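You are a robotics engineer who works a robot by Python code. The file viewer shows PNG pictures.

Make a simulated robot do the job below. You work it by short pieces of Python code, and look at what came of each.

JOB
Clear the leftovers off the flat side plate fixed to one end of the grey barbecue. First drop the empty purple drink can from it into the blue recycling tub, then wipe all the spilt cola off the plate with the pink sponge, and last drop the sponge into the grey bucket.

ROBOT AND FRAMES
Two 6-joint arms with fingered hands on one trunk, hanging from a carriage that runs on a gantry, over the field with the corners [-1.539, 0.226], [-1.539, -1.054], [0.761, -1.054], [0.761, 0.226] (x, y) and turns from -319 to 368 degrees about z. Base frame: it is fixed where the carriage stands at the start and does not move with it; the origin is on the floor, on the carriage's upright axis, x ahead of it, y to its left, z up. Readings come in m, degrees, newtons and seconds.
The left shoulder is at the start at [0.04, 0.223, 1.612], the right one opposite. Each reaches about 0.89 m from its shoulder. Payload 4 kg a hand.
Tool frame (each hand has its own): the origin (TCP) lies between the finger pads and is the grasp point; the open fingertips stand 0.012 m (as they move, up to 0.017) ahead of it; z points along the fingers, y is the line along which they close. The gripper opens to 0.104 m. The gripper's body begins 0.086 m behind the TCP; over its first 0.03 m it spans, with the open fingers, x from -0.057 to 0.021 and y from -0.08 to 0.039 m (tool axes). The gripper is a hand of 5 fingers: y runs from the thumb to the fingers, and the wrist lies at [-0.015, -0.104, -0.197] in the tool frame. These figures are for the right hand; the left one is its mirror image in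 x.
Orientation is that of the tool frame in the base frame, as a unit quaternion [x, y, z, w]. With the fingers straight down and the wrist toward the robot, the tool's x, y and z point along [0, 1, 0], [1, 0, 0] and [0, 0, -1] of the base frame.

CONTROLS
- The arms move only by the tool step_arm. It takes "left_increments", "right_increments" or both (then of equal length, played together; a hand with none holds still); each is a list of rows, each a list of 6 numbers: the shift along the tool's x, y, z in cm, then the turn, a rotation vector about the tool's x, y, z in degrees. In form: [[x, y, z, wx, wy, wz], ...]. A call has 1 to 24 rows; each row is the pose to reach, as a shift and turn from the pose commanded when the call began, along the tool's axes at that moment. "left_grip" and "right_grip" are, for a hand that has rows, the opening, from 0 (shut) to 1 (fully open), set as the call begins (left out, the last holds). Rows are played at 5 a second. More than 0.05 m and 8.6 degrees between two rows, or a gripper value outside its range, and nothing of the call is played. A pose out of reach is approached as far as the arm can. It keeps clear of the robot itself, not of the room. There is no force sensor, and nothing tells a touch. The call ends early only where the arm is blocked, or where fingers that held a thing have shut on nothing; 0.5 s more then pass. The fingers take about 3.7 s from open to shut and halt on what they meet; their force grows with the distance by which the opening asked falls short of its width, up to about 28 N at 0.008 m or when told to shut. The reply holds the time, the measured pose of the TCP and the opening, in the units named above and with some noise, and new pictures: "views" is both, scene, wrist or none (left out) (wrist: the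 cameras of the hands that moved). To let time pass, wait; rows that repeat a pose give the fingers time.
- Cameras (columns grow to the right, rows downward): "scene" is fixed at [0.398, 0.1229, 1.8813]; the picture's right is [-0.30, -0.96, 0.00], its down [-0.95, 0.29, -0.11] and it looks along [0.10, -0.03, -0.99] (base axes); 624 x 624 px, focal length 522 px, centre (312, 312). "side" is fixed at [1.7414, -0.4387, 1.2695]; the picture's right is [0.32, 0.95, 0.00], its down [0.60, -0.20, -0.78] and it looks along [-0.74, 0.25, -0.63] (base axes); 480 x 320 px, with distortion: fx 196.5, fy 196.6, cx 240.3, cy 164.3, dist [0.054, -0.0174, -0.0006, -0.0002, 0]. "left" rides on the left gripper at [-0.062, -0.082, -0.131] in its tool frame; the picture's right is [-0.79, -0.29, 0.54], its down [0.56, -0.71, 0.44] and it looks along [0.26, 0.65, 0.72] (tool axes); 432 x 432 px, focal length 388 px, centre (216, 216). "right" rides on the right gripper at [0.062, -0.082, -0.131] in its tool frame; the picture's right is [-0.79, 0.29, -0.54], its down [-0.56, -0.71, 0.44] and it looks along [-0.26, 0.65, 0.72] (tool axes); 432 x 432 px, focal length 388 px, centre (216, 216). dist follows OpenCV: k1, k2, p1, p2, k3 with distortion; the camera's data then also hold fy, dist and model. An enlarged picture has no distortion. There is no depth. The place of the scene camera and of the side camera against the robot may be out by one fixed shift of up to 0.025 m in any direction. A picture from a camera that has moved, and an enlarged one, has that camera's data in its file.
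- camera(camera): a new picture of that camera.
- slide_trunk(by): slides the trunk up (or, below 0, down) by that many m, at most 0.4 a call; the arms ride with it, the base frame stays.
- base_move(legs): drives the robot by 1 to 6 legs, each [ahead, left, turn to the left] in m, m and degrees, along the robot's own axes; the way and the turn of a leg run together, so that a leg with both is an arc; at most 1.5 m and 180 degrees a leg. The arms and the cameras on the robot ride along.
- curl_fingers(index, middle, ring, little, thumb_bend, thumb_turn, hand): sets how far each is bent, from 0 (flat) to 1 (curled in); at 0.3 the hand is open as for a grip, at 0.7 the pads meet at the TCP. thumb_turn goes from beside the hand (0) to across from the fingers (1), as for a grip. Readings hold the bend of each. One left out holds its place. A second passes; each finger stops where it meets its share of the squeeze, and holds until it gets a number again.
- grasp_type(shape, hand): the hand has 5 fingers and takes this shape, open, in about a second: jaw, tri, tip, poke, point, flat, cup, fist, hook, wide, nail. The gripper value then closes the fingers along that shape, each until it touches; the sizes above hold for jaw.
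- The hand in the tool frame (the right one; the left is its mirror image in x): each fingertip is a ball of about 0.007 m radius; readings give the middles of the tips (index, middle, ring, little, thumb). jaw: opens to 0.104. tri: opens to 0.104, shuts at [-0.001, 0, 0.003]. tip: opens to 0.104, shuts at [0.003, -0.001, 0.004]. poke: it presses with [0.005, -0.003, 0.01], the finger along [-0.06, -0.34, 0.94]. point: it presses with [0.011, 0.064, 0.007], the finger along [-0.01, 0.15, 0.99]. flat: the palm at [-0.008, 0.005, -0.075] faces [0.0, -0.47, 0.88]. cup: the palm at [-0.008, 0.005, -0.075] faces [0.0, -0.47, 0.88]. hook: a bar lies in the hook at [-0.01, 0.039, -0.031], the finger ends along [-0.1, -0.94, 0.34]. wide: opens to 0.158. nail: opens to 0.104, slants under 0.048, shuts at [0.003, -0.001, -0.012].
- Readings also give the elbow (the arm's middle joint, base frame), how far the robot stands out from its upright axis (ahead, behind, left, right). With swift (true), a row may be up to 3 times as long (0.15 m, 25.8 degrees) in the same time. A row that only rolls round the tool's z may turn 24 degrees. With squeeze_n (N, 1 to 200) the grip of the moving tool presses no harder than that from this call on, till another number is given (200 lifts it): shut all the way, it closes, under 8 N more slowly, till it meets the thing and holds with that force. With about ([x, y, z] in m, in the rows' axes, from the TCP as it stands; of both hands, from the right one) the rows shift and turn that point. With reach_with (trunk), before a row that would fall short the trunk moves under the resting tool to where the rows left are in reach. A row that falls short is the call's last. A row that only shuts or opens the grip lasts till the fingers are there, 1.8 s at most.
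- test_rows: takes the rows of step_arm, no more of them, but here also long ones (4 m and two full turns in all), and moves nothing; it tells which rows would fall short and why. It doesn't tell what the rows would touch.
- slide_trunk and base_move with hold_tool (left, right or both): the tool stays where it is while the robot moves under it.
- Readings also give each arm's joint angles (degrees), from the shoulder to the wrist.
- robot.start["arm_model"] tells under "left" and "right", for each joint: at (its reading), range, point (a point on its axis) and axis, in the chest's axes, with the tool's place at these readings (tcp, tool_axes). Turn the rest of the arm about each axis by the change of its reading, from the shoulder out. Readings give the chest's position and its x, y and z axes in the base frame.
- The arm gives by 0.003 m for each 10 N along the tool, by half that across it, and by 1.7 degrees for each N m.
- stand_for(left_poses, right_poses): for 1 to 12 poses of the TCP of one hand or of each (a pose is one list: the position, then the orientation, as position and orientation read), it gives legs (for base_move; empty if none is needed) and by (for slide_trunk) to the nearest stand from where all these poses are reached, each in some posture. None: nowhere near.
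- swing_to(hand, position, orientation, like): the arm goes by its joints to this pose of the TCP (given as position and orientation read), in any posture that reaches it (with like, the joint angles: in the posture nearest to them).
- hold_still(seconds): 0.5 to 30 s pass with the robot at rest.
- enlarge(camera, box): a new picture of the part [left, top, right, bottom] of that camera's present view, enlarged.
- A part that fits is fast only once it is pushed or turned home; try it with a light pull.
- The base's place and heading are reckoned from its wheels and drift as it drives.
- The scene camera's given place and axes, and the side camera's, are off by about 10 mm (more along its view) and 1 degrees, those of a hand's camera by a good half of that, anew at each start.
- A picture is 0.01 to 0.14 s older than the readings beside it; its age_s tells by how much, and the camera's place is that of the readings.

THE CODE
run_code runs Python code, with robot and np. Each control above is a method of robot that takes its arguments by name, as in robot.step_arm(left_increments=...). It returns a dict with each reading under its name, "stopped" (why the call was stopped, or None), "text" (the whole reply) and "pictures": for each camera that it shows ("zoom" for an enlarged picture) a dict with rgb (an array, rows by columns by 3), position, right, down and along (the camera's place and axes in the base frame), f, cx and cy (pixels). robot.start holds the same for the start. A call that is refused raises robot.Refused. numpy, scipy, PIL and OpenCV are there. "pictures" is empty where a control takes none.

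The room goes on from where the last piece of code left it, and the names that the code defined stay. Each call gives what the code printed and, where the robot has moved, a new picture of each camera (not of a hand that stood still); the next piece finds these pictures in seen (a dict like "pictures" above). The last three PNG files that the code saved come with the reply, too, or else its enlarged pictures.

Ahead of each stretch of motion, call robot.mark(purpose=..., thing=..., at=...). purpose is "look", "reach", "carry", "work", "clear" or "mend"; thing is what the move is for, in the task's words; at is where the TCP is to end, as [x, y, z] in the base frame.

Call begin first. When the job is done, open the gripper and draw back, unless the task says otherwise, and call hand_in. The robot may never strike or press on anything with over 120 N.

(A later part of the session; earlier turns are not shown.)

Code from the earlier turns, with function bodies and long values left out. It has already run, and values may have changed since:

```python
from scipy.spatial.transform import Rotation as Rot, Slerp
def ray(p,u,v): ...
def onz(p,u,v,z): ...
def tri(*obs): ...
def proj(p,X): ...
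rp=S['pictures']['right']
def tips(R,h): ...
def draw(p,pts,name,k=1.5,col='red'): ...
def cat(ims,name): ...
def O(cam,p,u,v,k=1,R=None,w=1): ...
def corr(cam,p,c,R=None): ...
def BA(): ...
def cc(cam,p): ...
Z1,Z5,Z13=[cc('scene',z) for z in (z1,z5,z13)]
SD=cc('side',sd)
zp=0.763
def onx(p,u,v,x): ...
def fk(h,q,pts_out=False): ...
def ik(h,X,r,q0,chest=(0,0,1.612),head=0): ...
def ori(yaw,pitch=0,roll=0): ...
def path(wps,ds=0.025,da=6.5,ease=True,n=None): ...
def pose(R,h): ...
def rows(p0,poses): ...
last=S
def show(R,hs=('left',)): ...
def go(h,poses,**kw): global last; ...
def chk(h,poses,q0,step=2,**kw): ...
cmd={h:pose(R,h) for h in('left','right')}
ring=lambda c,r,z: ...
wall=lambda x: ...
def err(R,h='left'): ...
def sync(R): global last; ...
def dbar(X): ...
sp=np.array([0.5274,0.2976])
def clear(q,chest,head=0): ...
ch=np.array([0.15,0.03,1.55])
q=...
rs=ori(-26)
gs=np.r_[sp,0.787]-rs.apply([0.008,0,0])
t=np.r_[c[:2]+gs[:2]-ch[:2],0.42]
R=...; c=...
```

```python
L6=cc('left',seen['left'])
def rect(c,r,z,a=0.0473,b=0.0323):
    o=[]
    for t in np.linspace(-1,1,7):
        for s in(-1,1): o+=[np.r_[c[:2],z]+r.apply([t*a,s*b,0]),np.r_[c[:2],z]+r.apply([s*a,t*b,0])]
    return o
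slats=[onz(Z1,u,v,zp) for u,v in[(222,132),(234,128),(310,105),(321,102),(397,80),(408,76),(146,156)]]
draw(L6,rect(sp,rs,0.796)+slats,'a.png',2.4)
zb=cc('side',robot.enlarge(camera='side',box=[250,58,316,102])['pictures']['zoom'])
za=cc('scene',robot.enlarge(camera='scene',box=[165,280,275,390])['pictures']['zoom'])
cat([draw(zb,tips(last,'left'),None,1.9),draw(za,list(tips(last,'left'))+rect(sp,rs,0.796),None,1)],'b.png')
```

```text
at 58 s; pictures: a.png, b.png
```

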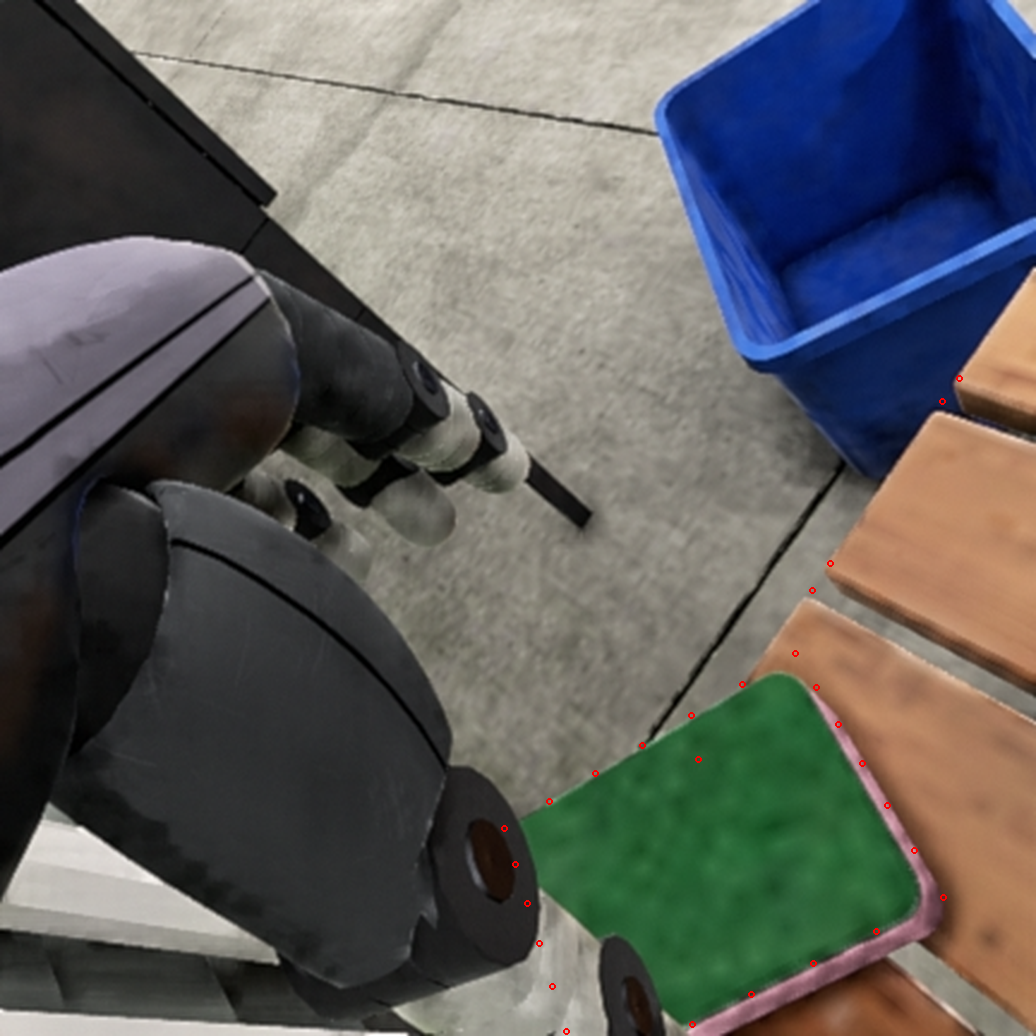

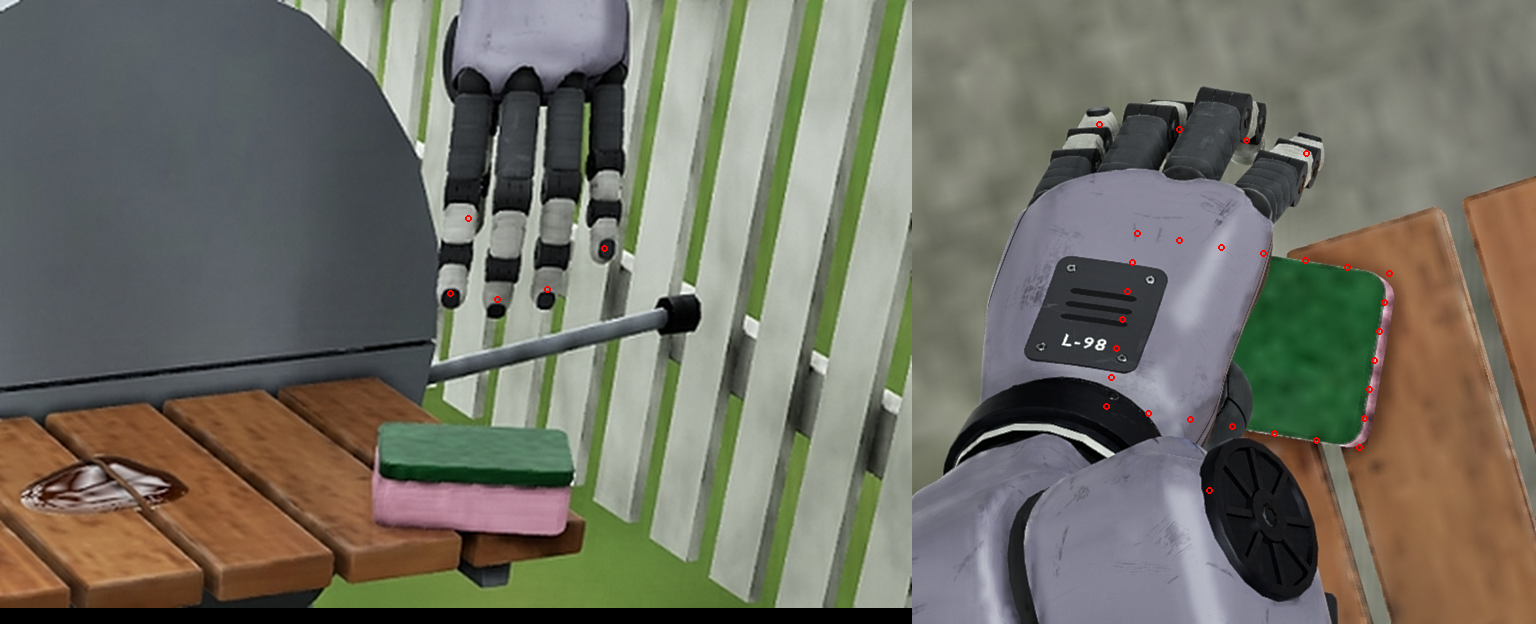

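```python
sp=np.array([0.5274,0.2992]);gs=np.r_[sp,0.7845]-rs.apply([0.004,0,0])
robot.mark(purpose='reach',thing='pink sponge',at=gs.round(4).tolist())
R=go('left',path([cmd['left'],(gs+[0,-0.002,0.06],rs),(gs+[0,0,0.026],rs)],ds=0.018),views='wrist');print(err(R))
L7=cc('left',R['pictures']['left'])
zb=cc('side',robot.enlarge(camera='side',box=[250,64,316,108])['pictures']['zoom'])
cat([draw(L7,rect(sp,rs,0.796),None,1.6),draw(zb,tips(last,'left'),None,2)],'a.png')
```

```text
t 59.2 stopped None base [0.1483, 0.0263, -0.2] chest [0.1505, 0.0259, 1.5503]
left [0.5234, 0.2944, 0.8115] ypr [-26.1  -0.1  -0.3] open 0.1023 bend [0.31, 0.3, 0.3, 0.31, 0.3, 0.98] q [-4.4, 6.4, 0.0, 66.9, 39.3, -33.4, -51.3] elbow [0.1909, 0.2846, 1.2041]
(0.0027383264825184108, 0.3558331114468024)
at 59 s; pictures: scene, left, side, a.png
```

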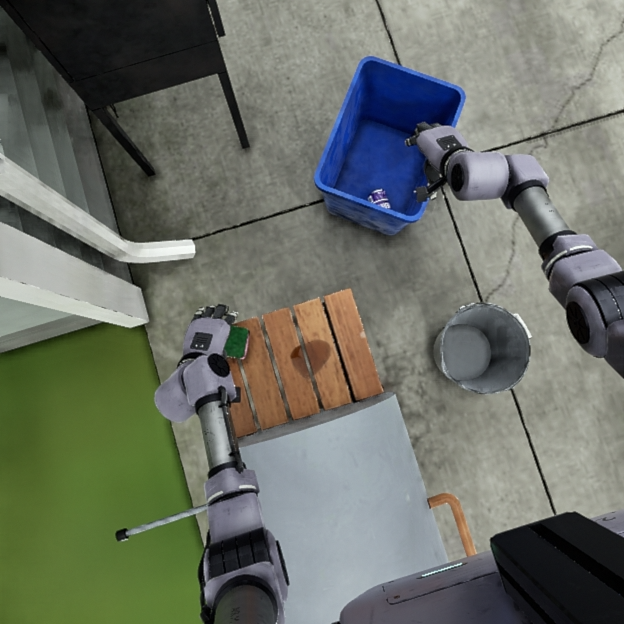

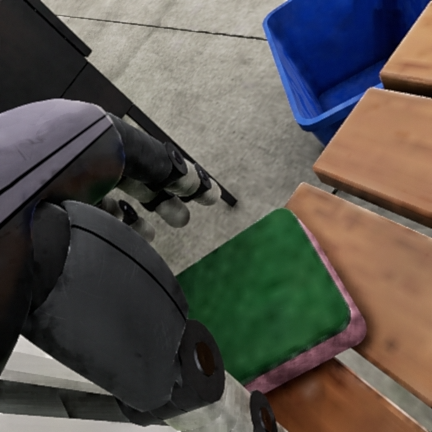

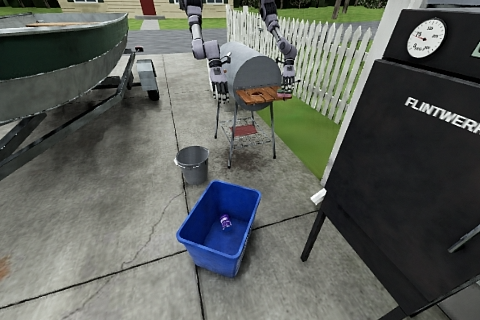

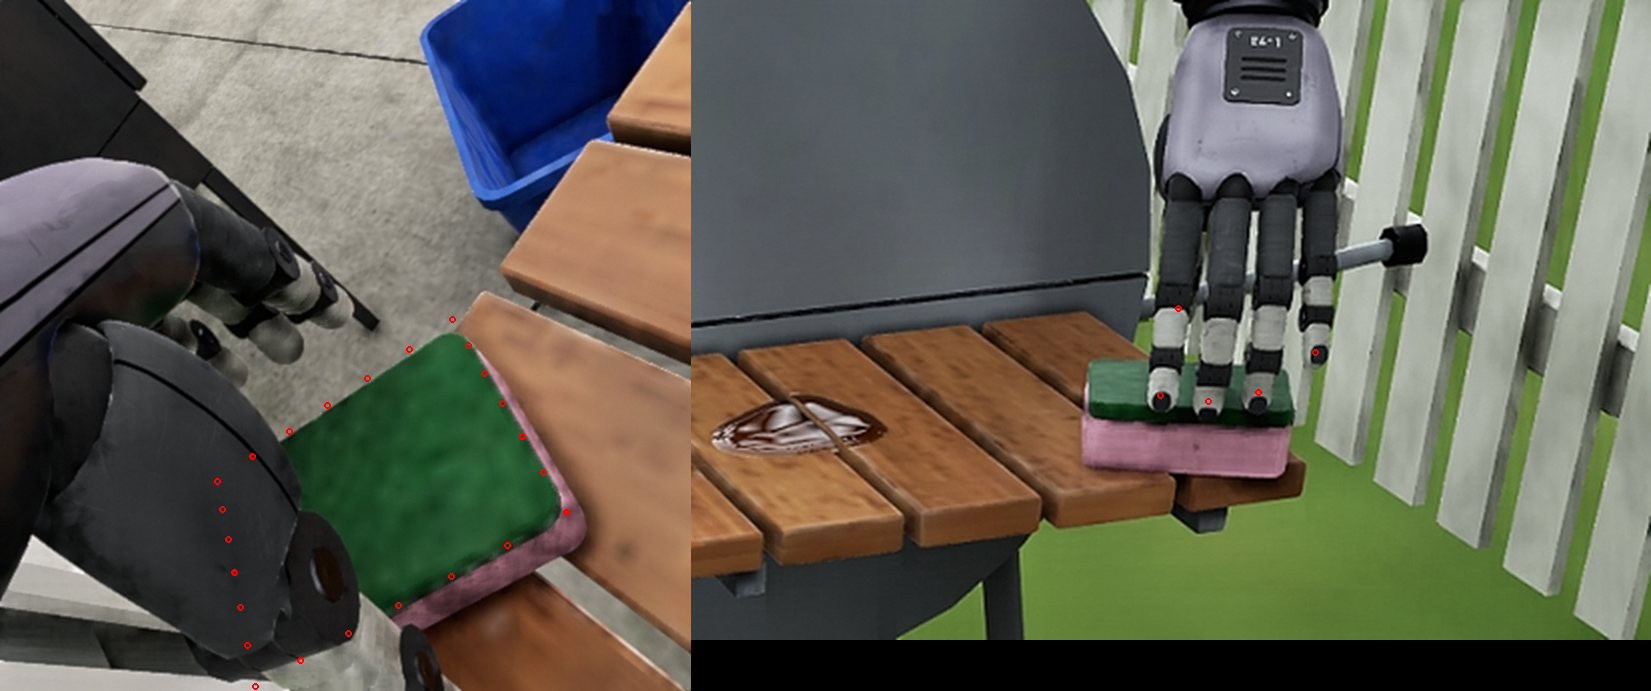

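```python
gs[2]=0.783
robot.mark(purpose='reach',thing='pink sponge',at=gs.round(4).tolist())
R=go('left',path([cmd['left'],(gs,rs)],ds=0.010));e=err(R);print(e)
if R['stopped'] is None and e[0]<0.004 and e[1]<1:
    R=go('left',[cmd['left']],left_grip=0,squeeze_n=18,views='wrist');print(R['left_fingertips'],tips(R,'left').round(4))
Rg=R
zb=cc('side',robot.enlarge(camera='side',box=[250,64,316,108])['pictures']['zoom'])
cat([draw(R['pictures']['left'],[],None,1.6),draw(zb,[],None,2)],'a.png')
```

```text
t 60.5 stopped None base [0.1483, 0.0263, -0.2] chest [0.1505, 0.0259, 1.5503]
left [0.525, 0.2963, 0.7837] ypr [-26.3  -0.   -0.2] open 0.1023 bend [0.31, 0.3, 0.3, 0.31, 0.3, 0.98] q [0.1, 6.5, 0.0, 56.5, 46.5, -29.4, -59.8] elbow [0.2214, 0.2871, 1.2093]
(0.0011795135045894463, 0.3451944812361802)
t 65.4 stopped None base [0.1483, 0.0263, -0.2] chest [0.1505, 0.026, 1.5503]
left [0.5248, 0.2964, 0.7837] ypr [-26.3   0.   -0.3] open 0.0095 bend [0.71, 0.72, 0.71, 0.72, 0.57, 0.98] q [0.1, 6.5, 0.0, 56.5, 46.3, -29.4, -59.6] elbow [0.2214, 0.2871, 1.2093]
[[-0.0062, 0.0009, 0.0046], [0.0101, 0.0003, 0.0043], [0.0253, 0.0026, 0.0021], [0.0425, 0.0017, -0.0113], [-0.0013, -0.0322, 0.0037]] [[0.5228 0.2904 0.7791]
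 [0.5295 0.3053 0.7794]
 [0.5383 0.3179 0.7815]
 [0.5452 0.3338 0.7948]
 [0.4953 0.3095 0.78  ]]
at 65 s; pictures: scene, left, side, a.png
```

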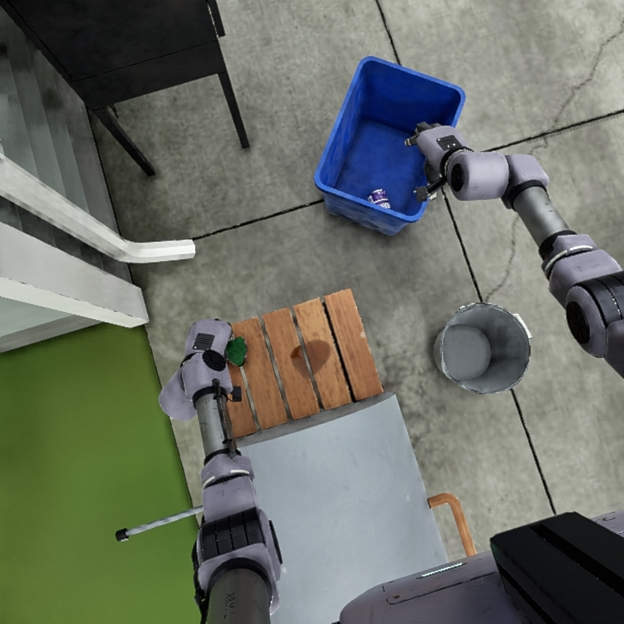

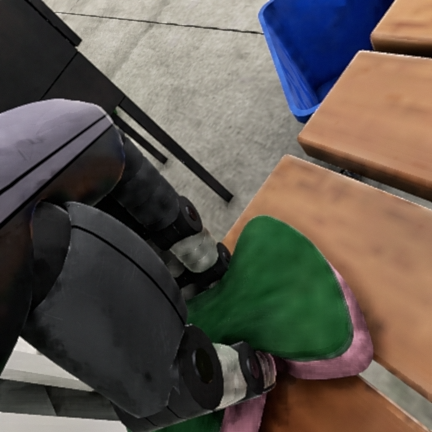

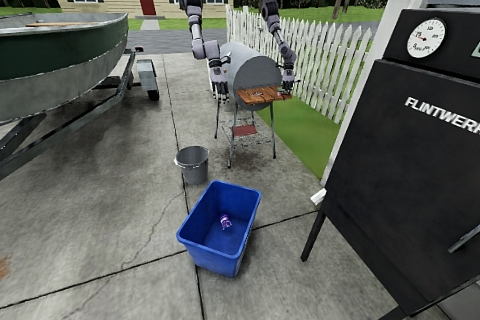

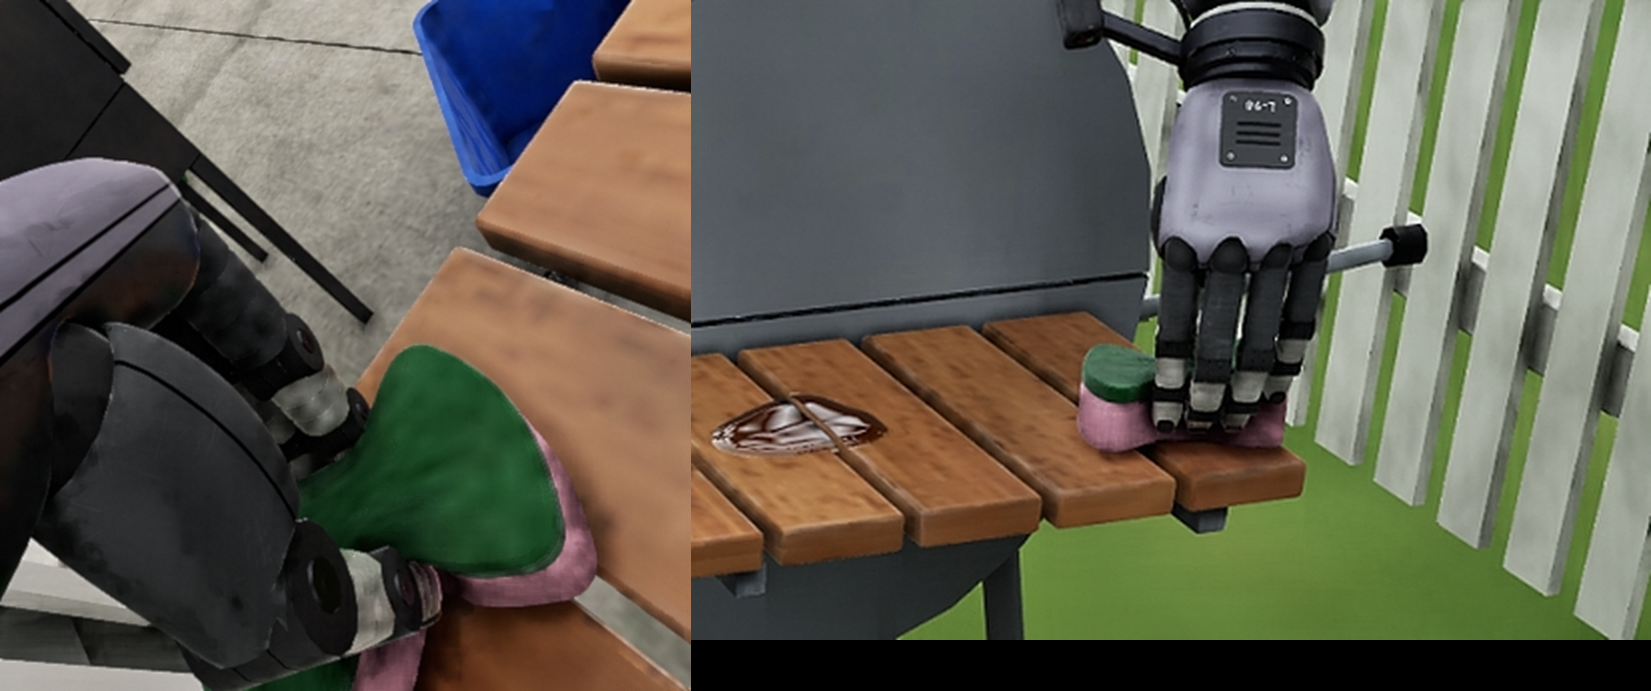

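```python
robot.mark(purpose='reach',thing='pink sponge',at=gs.round(4).tolist())
R=go('left',[cmd['left']],left_grip=0.43,views='wrist');print(R['left_fingertips'],tips(R,'left').round(4))
zb=cc('side',robot.enlarge(camera='side',box=[250,64,316,108])['pictures']['zoom'])
cat([draw(R['pictures']['left'],[],None,1.6),draw(zb,[],None,2)],'a.png')
```

```text
t 66.7 stopped None base [0.1483, 0.0263, -0.2] chest [0.1505, 0.0259, 1.5503]
left [0.5251, 0.2962, 0.7835] ypr [-26.3  -0.   -0.2] open 0.048 bend [0.51, 0.5, 0.51, 0.53, 0.54, 1.0] q [0.1, 6.5, 0.0, 56.4, 46.5, -29.4, -59.8] elbow [0.2218, 0.2894, 1.2069]
[[-0.0091, 0.0332, 0.0033], [0.0101, 0.0335, 0.003], [0.0293, 0.0333, -0.0006], [0.0495, 0.0298, -0.0127], [0.0, -0.0262, 0.0027]] [[0.5508 0.2733 0.7802]
 [0.5596 0.2904 0.7805]
 [0.5679 0.3077 0.784 ]
 [0.5738 0.3274 0.7961]
 [0.5016 0.3078 0.7808]]
at 67 s; pictures: scene, left, side, a.png
```

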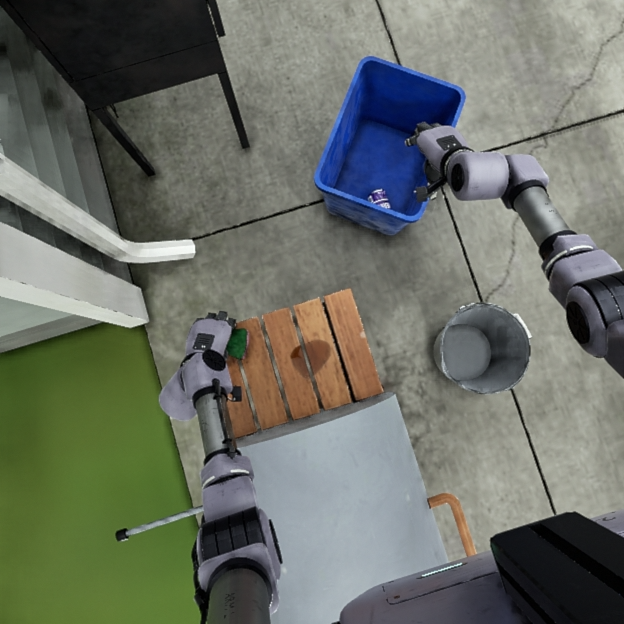

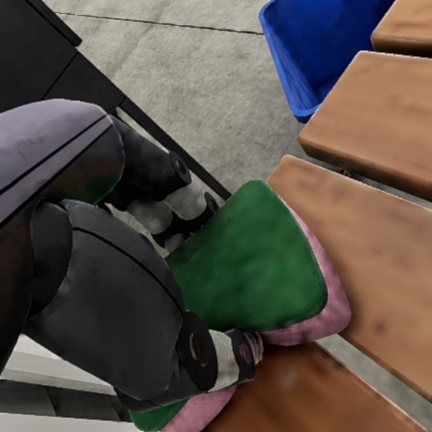

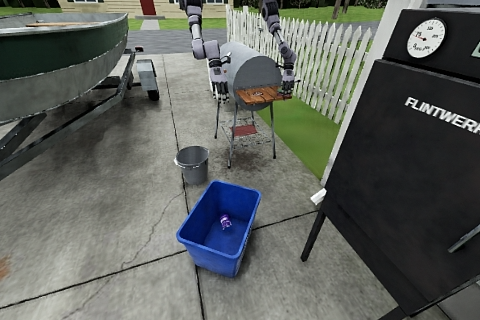

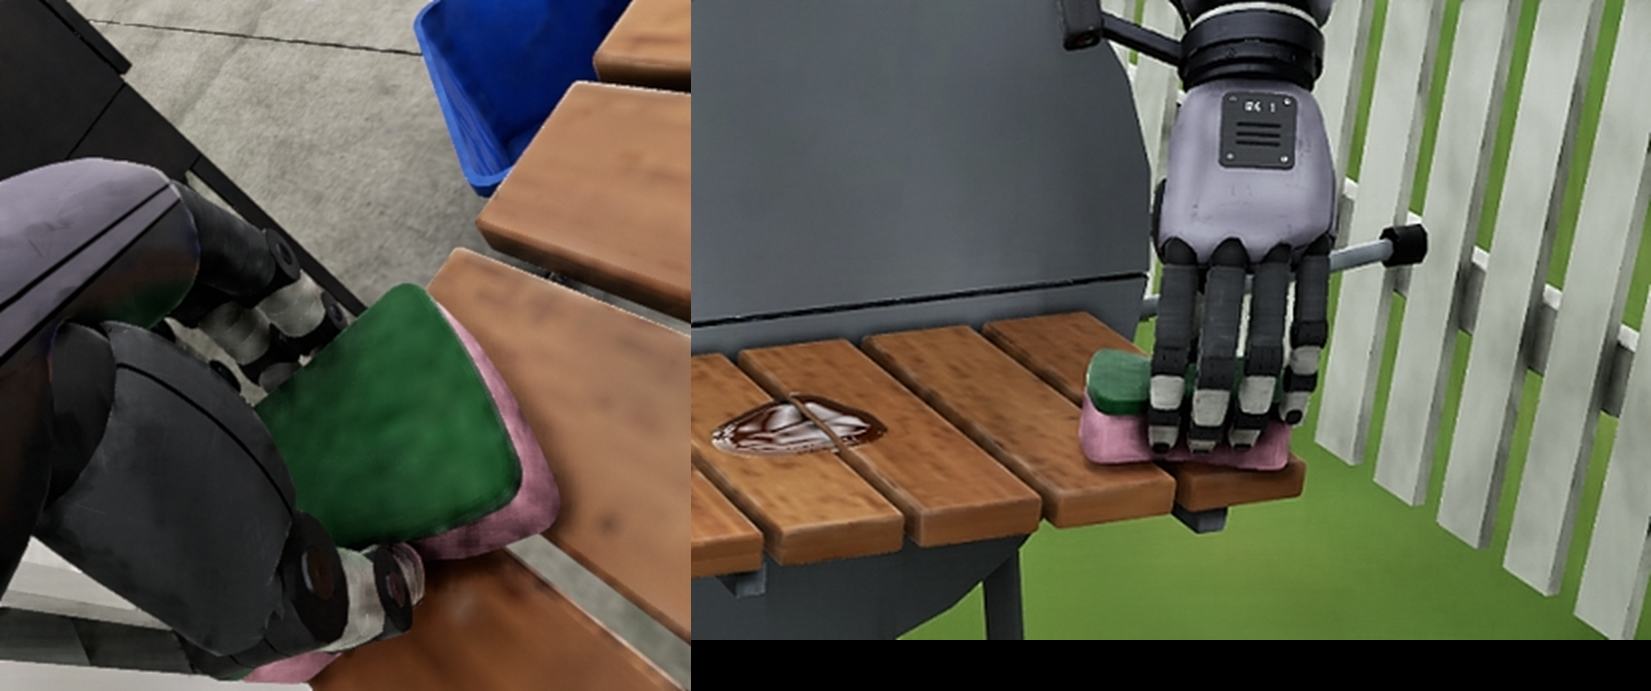

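```python
rw=ori(-90);xw=0.435
robot.mark(purpose='carry',thing='pink sponge',at=[xw,0.228,0.792])
pp=path([cmd['left'],(gs+[-0.004,-0.002,0.022],ori(-30)),([0.475,0.26,0.818],ori(-62)),([xw+0.003,0.232,0.806],ori(-87)),([xw,0.228,0.792],rw)],ds=0.018,da=6.5)
chk('left',pp,last['left_joint angles'],4,chest=last['chest position'])
R=go('left',pp,views='wrist');print(R['left_fingertips'])
zb=cc('side',robot.enlarge(camera='side',box=[232,62,298,106])['pictures']['zoom'])
za=cc('scene',robot.enlarge(camera='scene',box=[220,290,360,430])['pictures']['zoom'])
cat([draw(za,[],None,1),draw(zb,[],None,2.4)],'a.png')
```

```text
0 [0.525 0.295 0.793] [ -1.   6.   0.  60.  44. -31. -58.] 0.0
4 [0.504 0.281 0.814] [ -4.   8.   0.  68.  48. -45. -72.] 0.0
8 [0.463 0.251 0.817] [ -5.   7.   0.  70.  49. -60. -92.] 0.0
12 [0.436 0.23  0.801] [  -2.    4.    0.   63.   45.  -68. -108.] 0.0
13 [0.435 0.228 0.792] [   0.    4.    0.   59.   45.  -67. -111.] 0.0
t 71.0 stopped None base [0.1483, 0.0263, -0.2] chest [0.1504, 0.026, 1.5503]
left [0.4365, 0.2279, 0.7929] ypr [-89.9   0.    0. ] open 0.0415 bend [0.52, 0.52, 0.55, 0.57, 0.56, 1.0] q [0.2, 4.1, 0.0, 59.5, 45.5, -67.4, -110.8] elbow [0.2245, 0.2733, 1.2103]
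[[-0.0085, 0.0305, 0.0041], [0.0095, 0.0293, 0.0042], [0.0281, 0.0263, -0.0001], [0.0478, 0.0253, -0.0125], [-0.001, -0.0313, 0.004]]
at 71 s; pictures: scene, left, side, a.png
```

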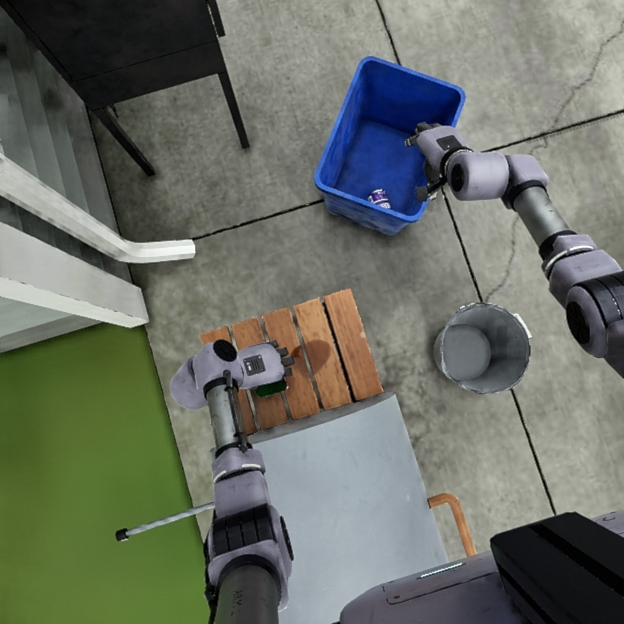

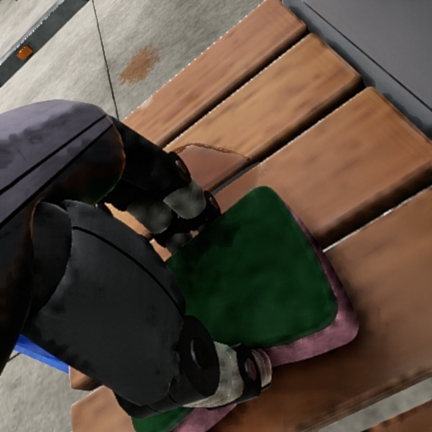

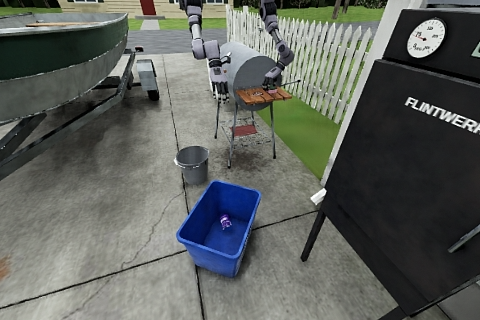

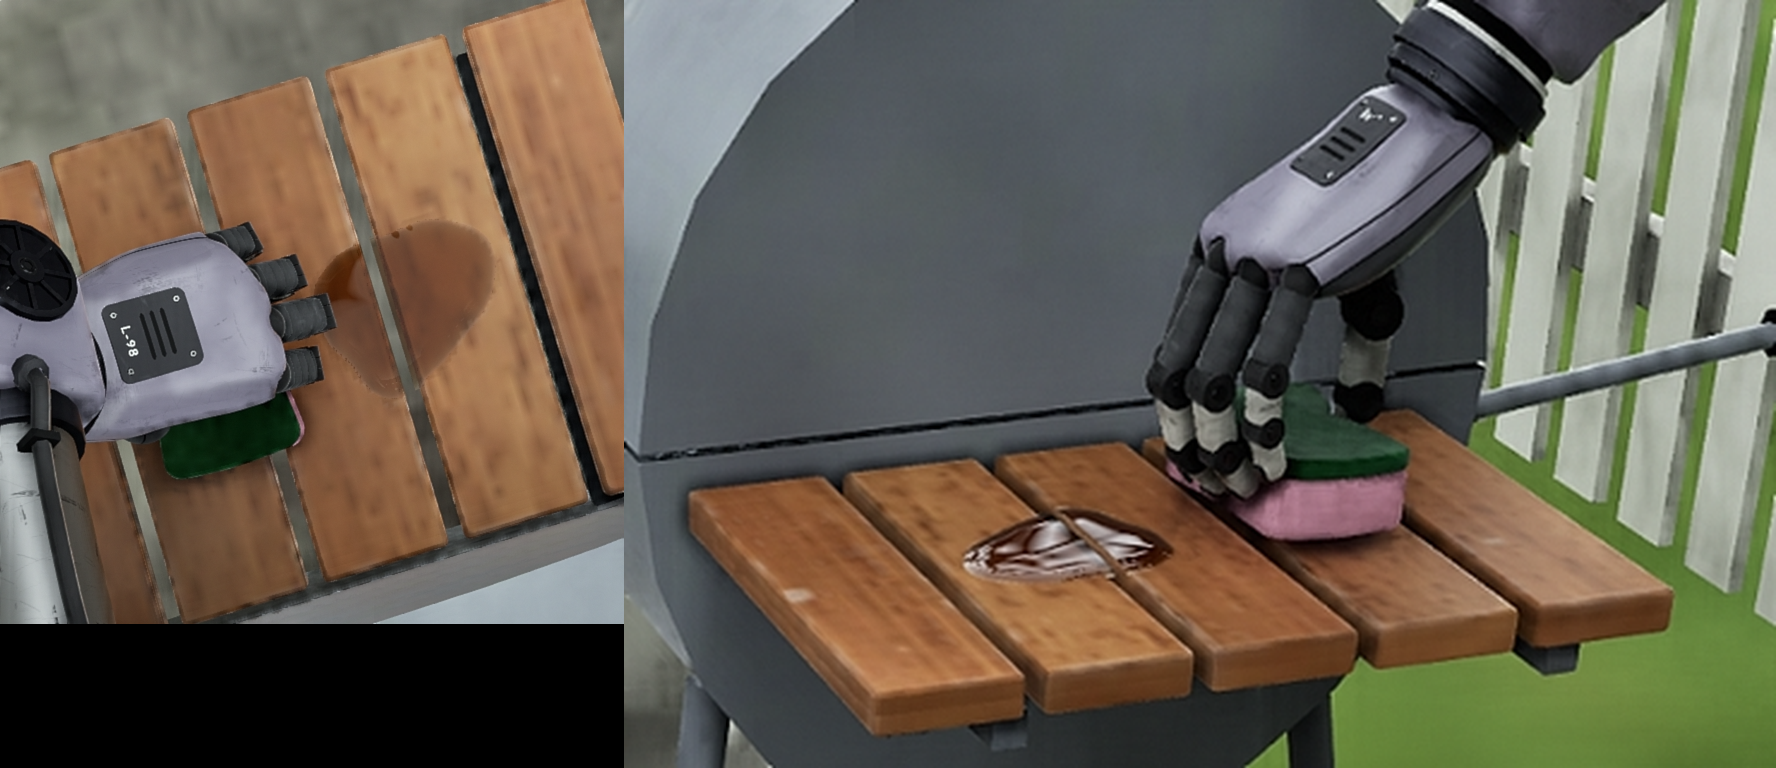

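```python
zw=0.7792
robot.mark(purpose='work',thing='spilt cola on the side plate',at=[xw,0.125,zw])
pp=path([cmd['left'],([xw,0.212,zw],rw),([xw,0.125,zw],rw)],ease=False,n=20)
R=go('left',pp,views='wrist');print(R['left_fingertips'])
def look():
    global za,zb
    zb=cc('side',robot.enlarge(camera='side',box=[232,68,298,112])['pictures']['zoom'])
    za=cc('scene',robot.enlarge(camera='scene',box=[235,280,395,440])['pictures']['zoom'])
    cat([draw(za,[],None,1.2),draw(zb,[],None,2.3)],'a.png')
look()
```

```text
t 75.3 stopped None base [0.1483, 0.0263, -0.2] chest [0.1506, 0.026, 1.5503]
left [0.4358, 0.1258, 0.7808] ypr [-89.9   0.1   0. ] open 0.0416 bend [0.52, 0.53, 0.56, 0.57, 0.56, 1.0] q [1.6, -6.8, 0.0, 54.7, 35.1, -61.0, -108.1] elbow [0.2325, 0.2067, 1.2071]
[[-0.0085, 0.0305, 0.0041], [0.0099, 0.0287, 0.0041], [0.0277, 0.0262, 0.0012], [0.0478, 0.0253, -0.0125], [-0.001, -0.0313, 0.004]]
at 75 s; pictures: scene, left, side, a.png
```

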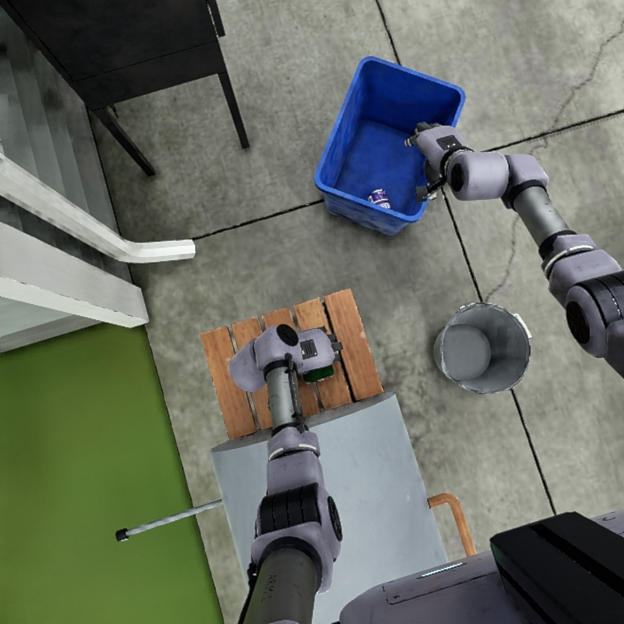

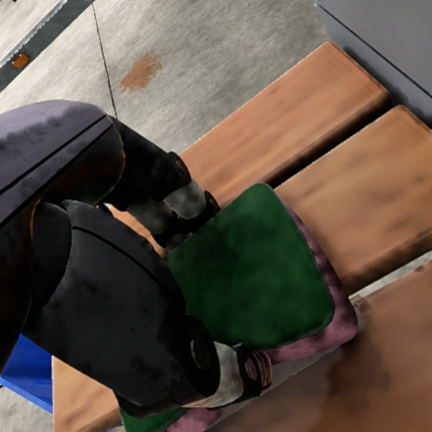

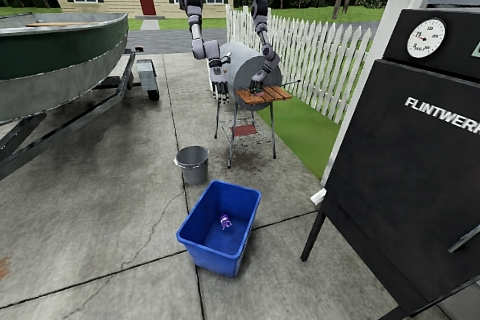

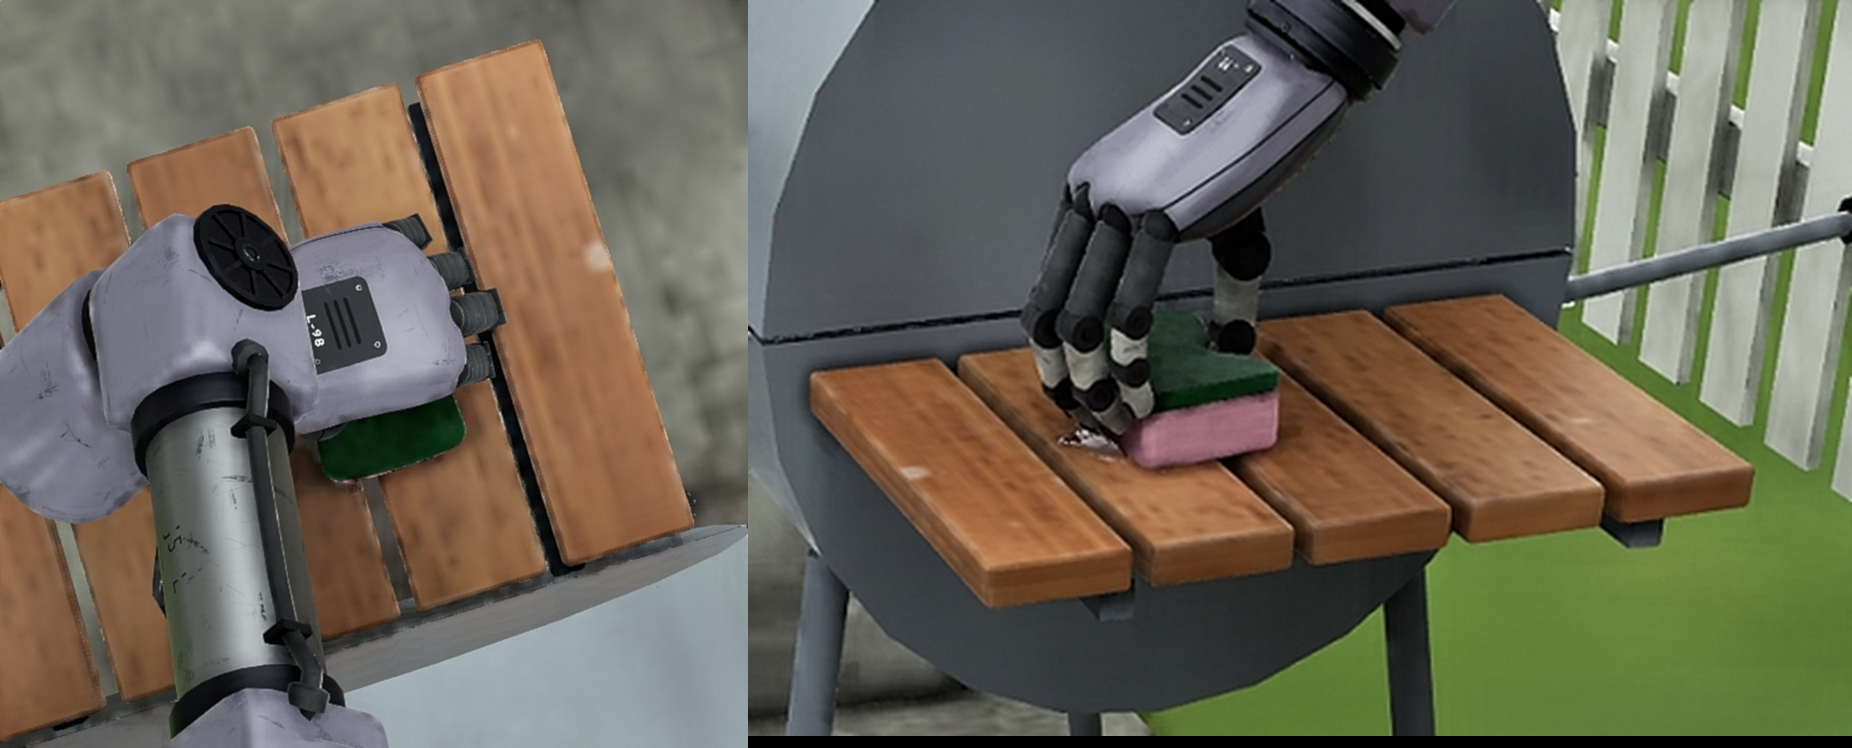

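```python
zw=0.778
robot.mark(purpose='work',thing='spilt cola on the side plate',at=[xw,0.062,zw])
pp=path([cmd['left'],([xw,0.115,zw],rw),([xw,0.062,zw],rw)],ease=False,n=13)
chk('left',pp,last['left_joint angles'],20,chest=last['chest position'])
R=go('left',pp,views='wrist');print(R['left_fingertips'])
look()
zl=robot.enlarge(camera='left',box=[216,216,432,432])['pictures']['zoom'];draw(zl,[],'b.png',1.6)
```

```text
0 [0.435 0.12  0.778] [   2.   -7.    0.   53.   35.  -60. -109.] 0.0
12 [0.435 0.062 0.778] [   4.  -13.    0.   49.   29.  -56. -107.] 0.0
t 77.8 stopped None base [0.1483, 0.0263, -0.3] chest [0.1506, 0.0262, 1.5503]
left [0.4351, 0.0805, 0.7804] ypr [-89.9   0.1   0. ] open 0.0419 bend [0.52, 0.53, 0.56, 0.57, 0.55, 1.0] q [2.7, -11.5, 0.0, 51.4, 30.6, -57.4, -106.6] elbow [0.2356, 0.1789, 1.214]
[[-0.0074, 0.029, 0.0037], [0.0099, 0.0287, 0.0041], [0.0277, 0.0243, 0.0013], [0.0478, 0.0253, -0.0125], [-0.0015, -0.0325, 0.0038]]
at 78 s; pictures: scene, left, side, a.png, b.png
```

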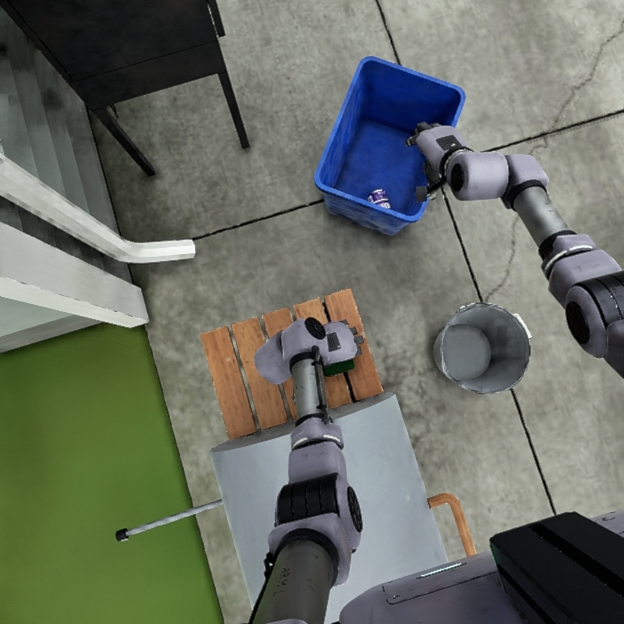

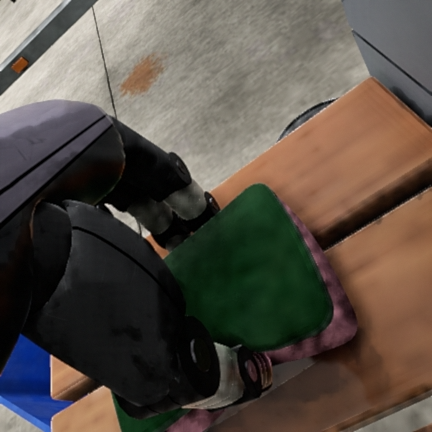

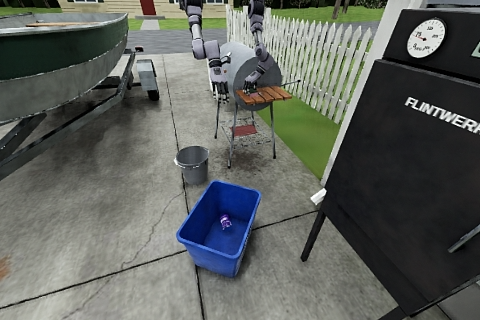

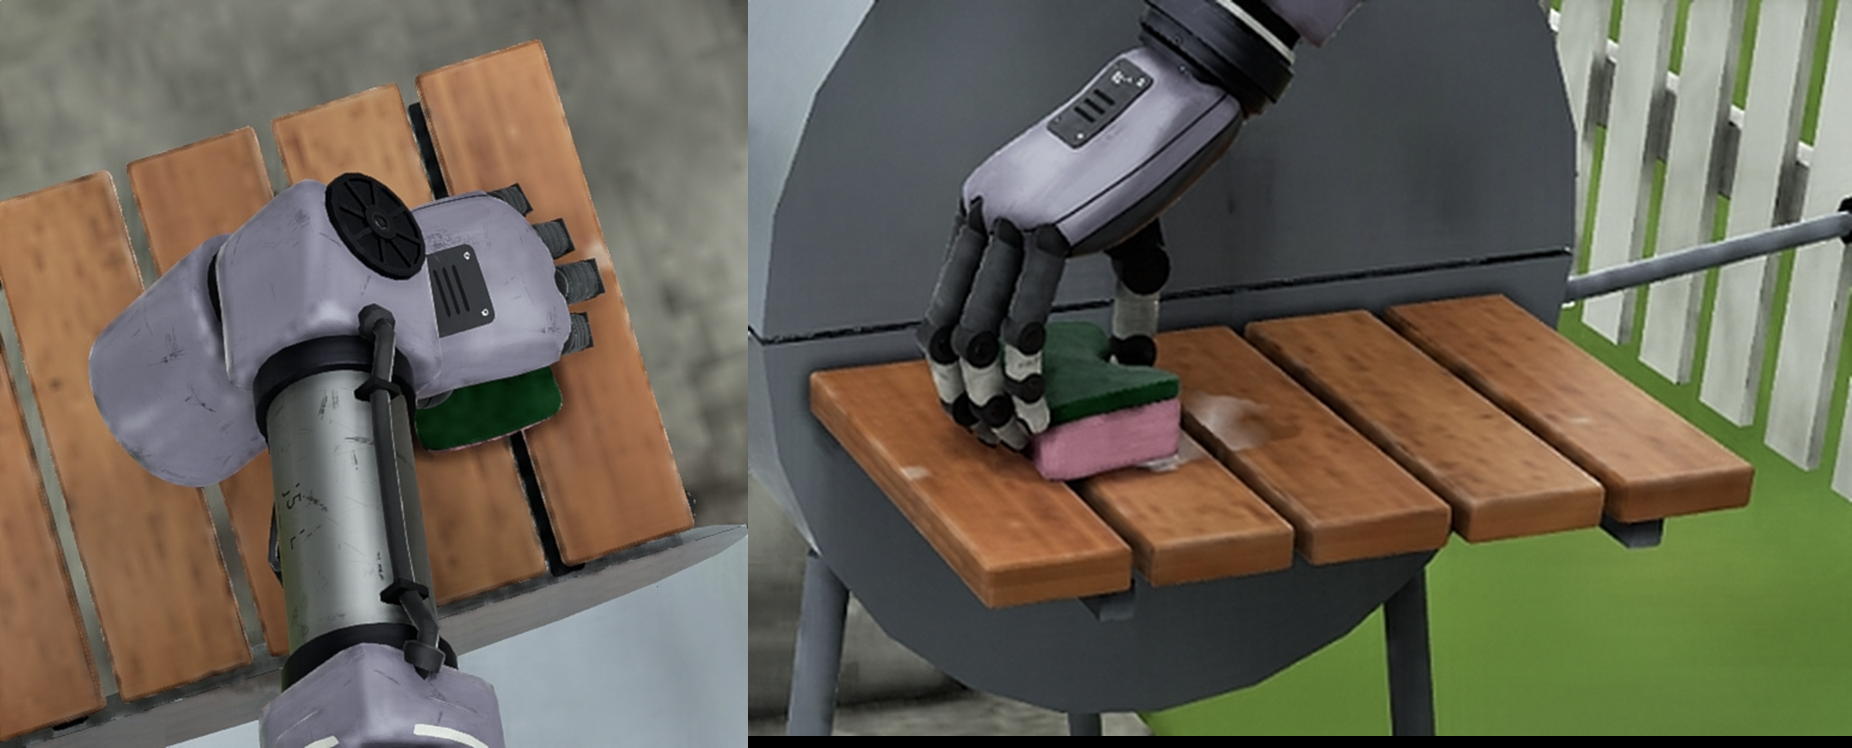

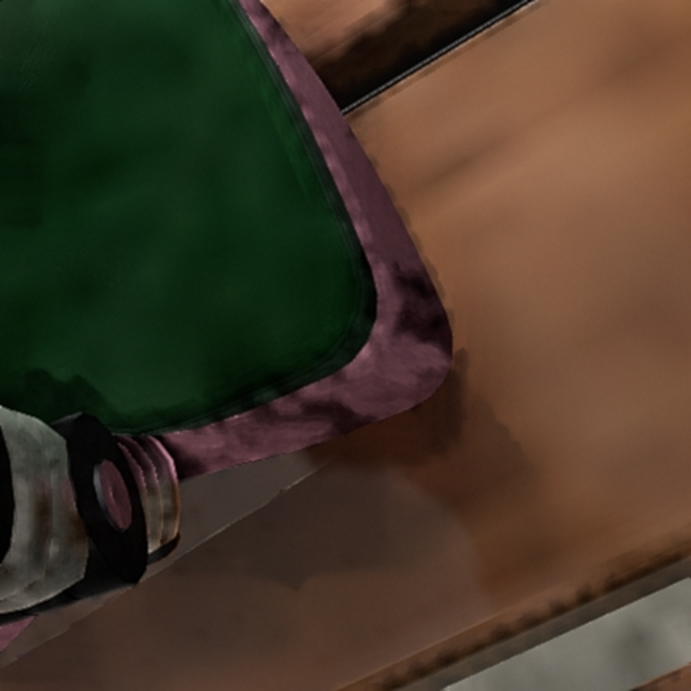

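```python
print(R['text'])
print(robot.test_rows(left_increments=[[0,0,0,0,0,0]])['text'])
print(robot.test_rows(left_increments=[[0,2,0,0,0,0]])['text'])
```

```text
t: 77.8
left_position: [0.4351, 0.0805, 0.7804]
left_orientation: [1.0, 0.001, 0.0, -0.001]
left_opening: 0.0419
left_shape: jaw
left_bend: [0.52, 0.53, 0.56, 0.57, 0.55, 1.0]
left_fingertips: [[-0.0074, 0.029, 0.0037], [0.0099, 0.0287, 0.0041], [0.0277, 0.0243, 0.0013], [0.0478, 0.0253, -0.0125], [-0.0015, -0.0325, 0.0038]]
left_joint angles: [2.7, -11.5, 0.0, 51.4, 30.6, -57.4, -106.6]
left_elbow: [0.2356, 0.1789, 1.214]
left hand out of reach, approached as far as the arm can: row 11 (row 11: the arm would meet the robot's body; short by 0.007 m and 0.0 degrees)
right_position: [0.733, -0.1879, 0.8847]
right_orientation: [0.709, 0.706, 0.0, 0.0]
right_opening: 0.1039
right_shape: jaw
right_bend: [0.3, 0.3, 0.3, 0.3, 0.3, 0.98]
right_fingertips: [[0.0107, 0.0582, 0.003], [-0.0099, 0.0586, 0.0043], [-0.0316, 0.0594, 0.0005], [-0.055, 0.0552, -0.0182], [0.0002, -0.0593, 0.0015]]
right_joint angles: [26.9, 6.0, 0.0, 31.7, -164.1, 22.3, 166.3]
right_elbow: [0.3703, -0.2341, 1.2577]
left joints allow a turn about the tool's z of: [0.0, 0.0]
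trunk travel left (down, up): [-0.723, 0.077]
robot x, y, heading: [0.1483, 0.0263, -0.3]
stands out: [0.661, 0.094, 0.289, 0.334]
chest position: [0.1506, 0.0262, 1.5503]
chest axes: [[1.0, -0.0044, 0.0001], [0.0044, 1.0, 0.0004], [-0.0001, -0.0004, 1.0]]
every row is in reach
left fingertips at the last pose, as now bent (base frame): [[0.428, 0.049, 0.774], [0.446, 0.049, 0.774], [0.464, 0.053, 0.777], [0.484, 0.053, 0.79], [0.435, 0.11, 0.774]]
left hand would fall short: row 1 (row 1: the arm would meet the robot's body; short by 0.02 m and 0.0 degrees; another posture of the arm reaches the last pose; with reach_with the robot looks for a place from which the rows are in reach)
left fingertips at the last pose, as now bent (base frame): [[0.428, 0.029, 0.774], [0.446, 0.029, 0.774], [0.464, 0.033, 0.777], [0.484, 0.033, 0.79], [0.435, 0.09, 0.774]]
at 78 s; pictures: scene, side
```

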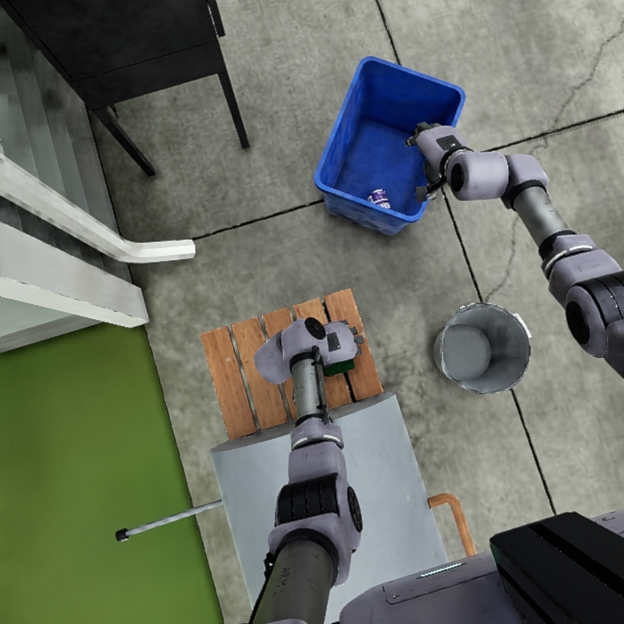

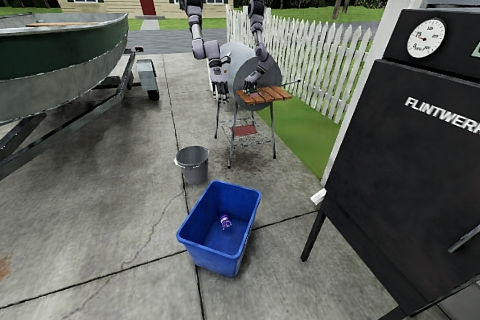

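```python
cmd['left']=(np.array([0.435,0.0782,0.778]),rw)
def go(h,poses,**kw):
    global last
    R=robot.step_arm(**{h+'_increments':rows(cmd[h],poses)},**kw);last=R
    short=[l for l in R['text'].split('\n') if 'out of reach' in l]
    cmd[h]=poses[-1] if R['stopped'] is None and not short else pose(R,h)
    show(R,(h,));print(*short);return R
robot.mark(purpose='work',thing='spilt cola on the side plate',at=[xw,0.232,zw])
pp=path([cmd['left'],([xw+0.001,0.232,zw],rw)],ease=True,n=24)
R=go('left',pp,views='wrist');print(R['left_fingertips'])
look()
zl=robot.enlarge(camera='left',box=[110,60,330,280])['pictures']['zoom'];draw(zl,[],'b.png',1.6)
```

```text
t 83.0 stopped None base [0.1483, 0.0263, -0.2] chest [0.1506, 0.0257, 1.5503]
left [0.4371, 0.2295, 0.7805] ypr [-89.9  -0.5  -0. ] open 0.043 bend [0.51, 0.52, 0.55, 0.57, 0.55, 1.0] q [2.9, 4.4, 0.0, 52.9, 47.2, -65.1, -114.1] elbow [0.2403, 0.2764, 1.2072]

[[-0.0075, 0.0313, 0.0035], [0.0109, 0.0296, 0.0041], [0.0284, 0.0262, 0.0011], [0.0478, 0.0253, -0.0125], [-0.0005, -0.0304, 0.0039]]
at 83 s; pictures: scene, left, side, a.png, b.png
```

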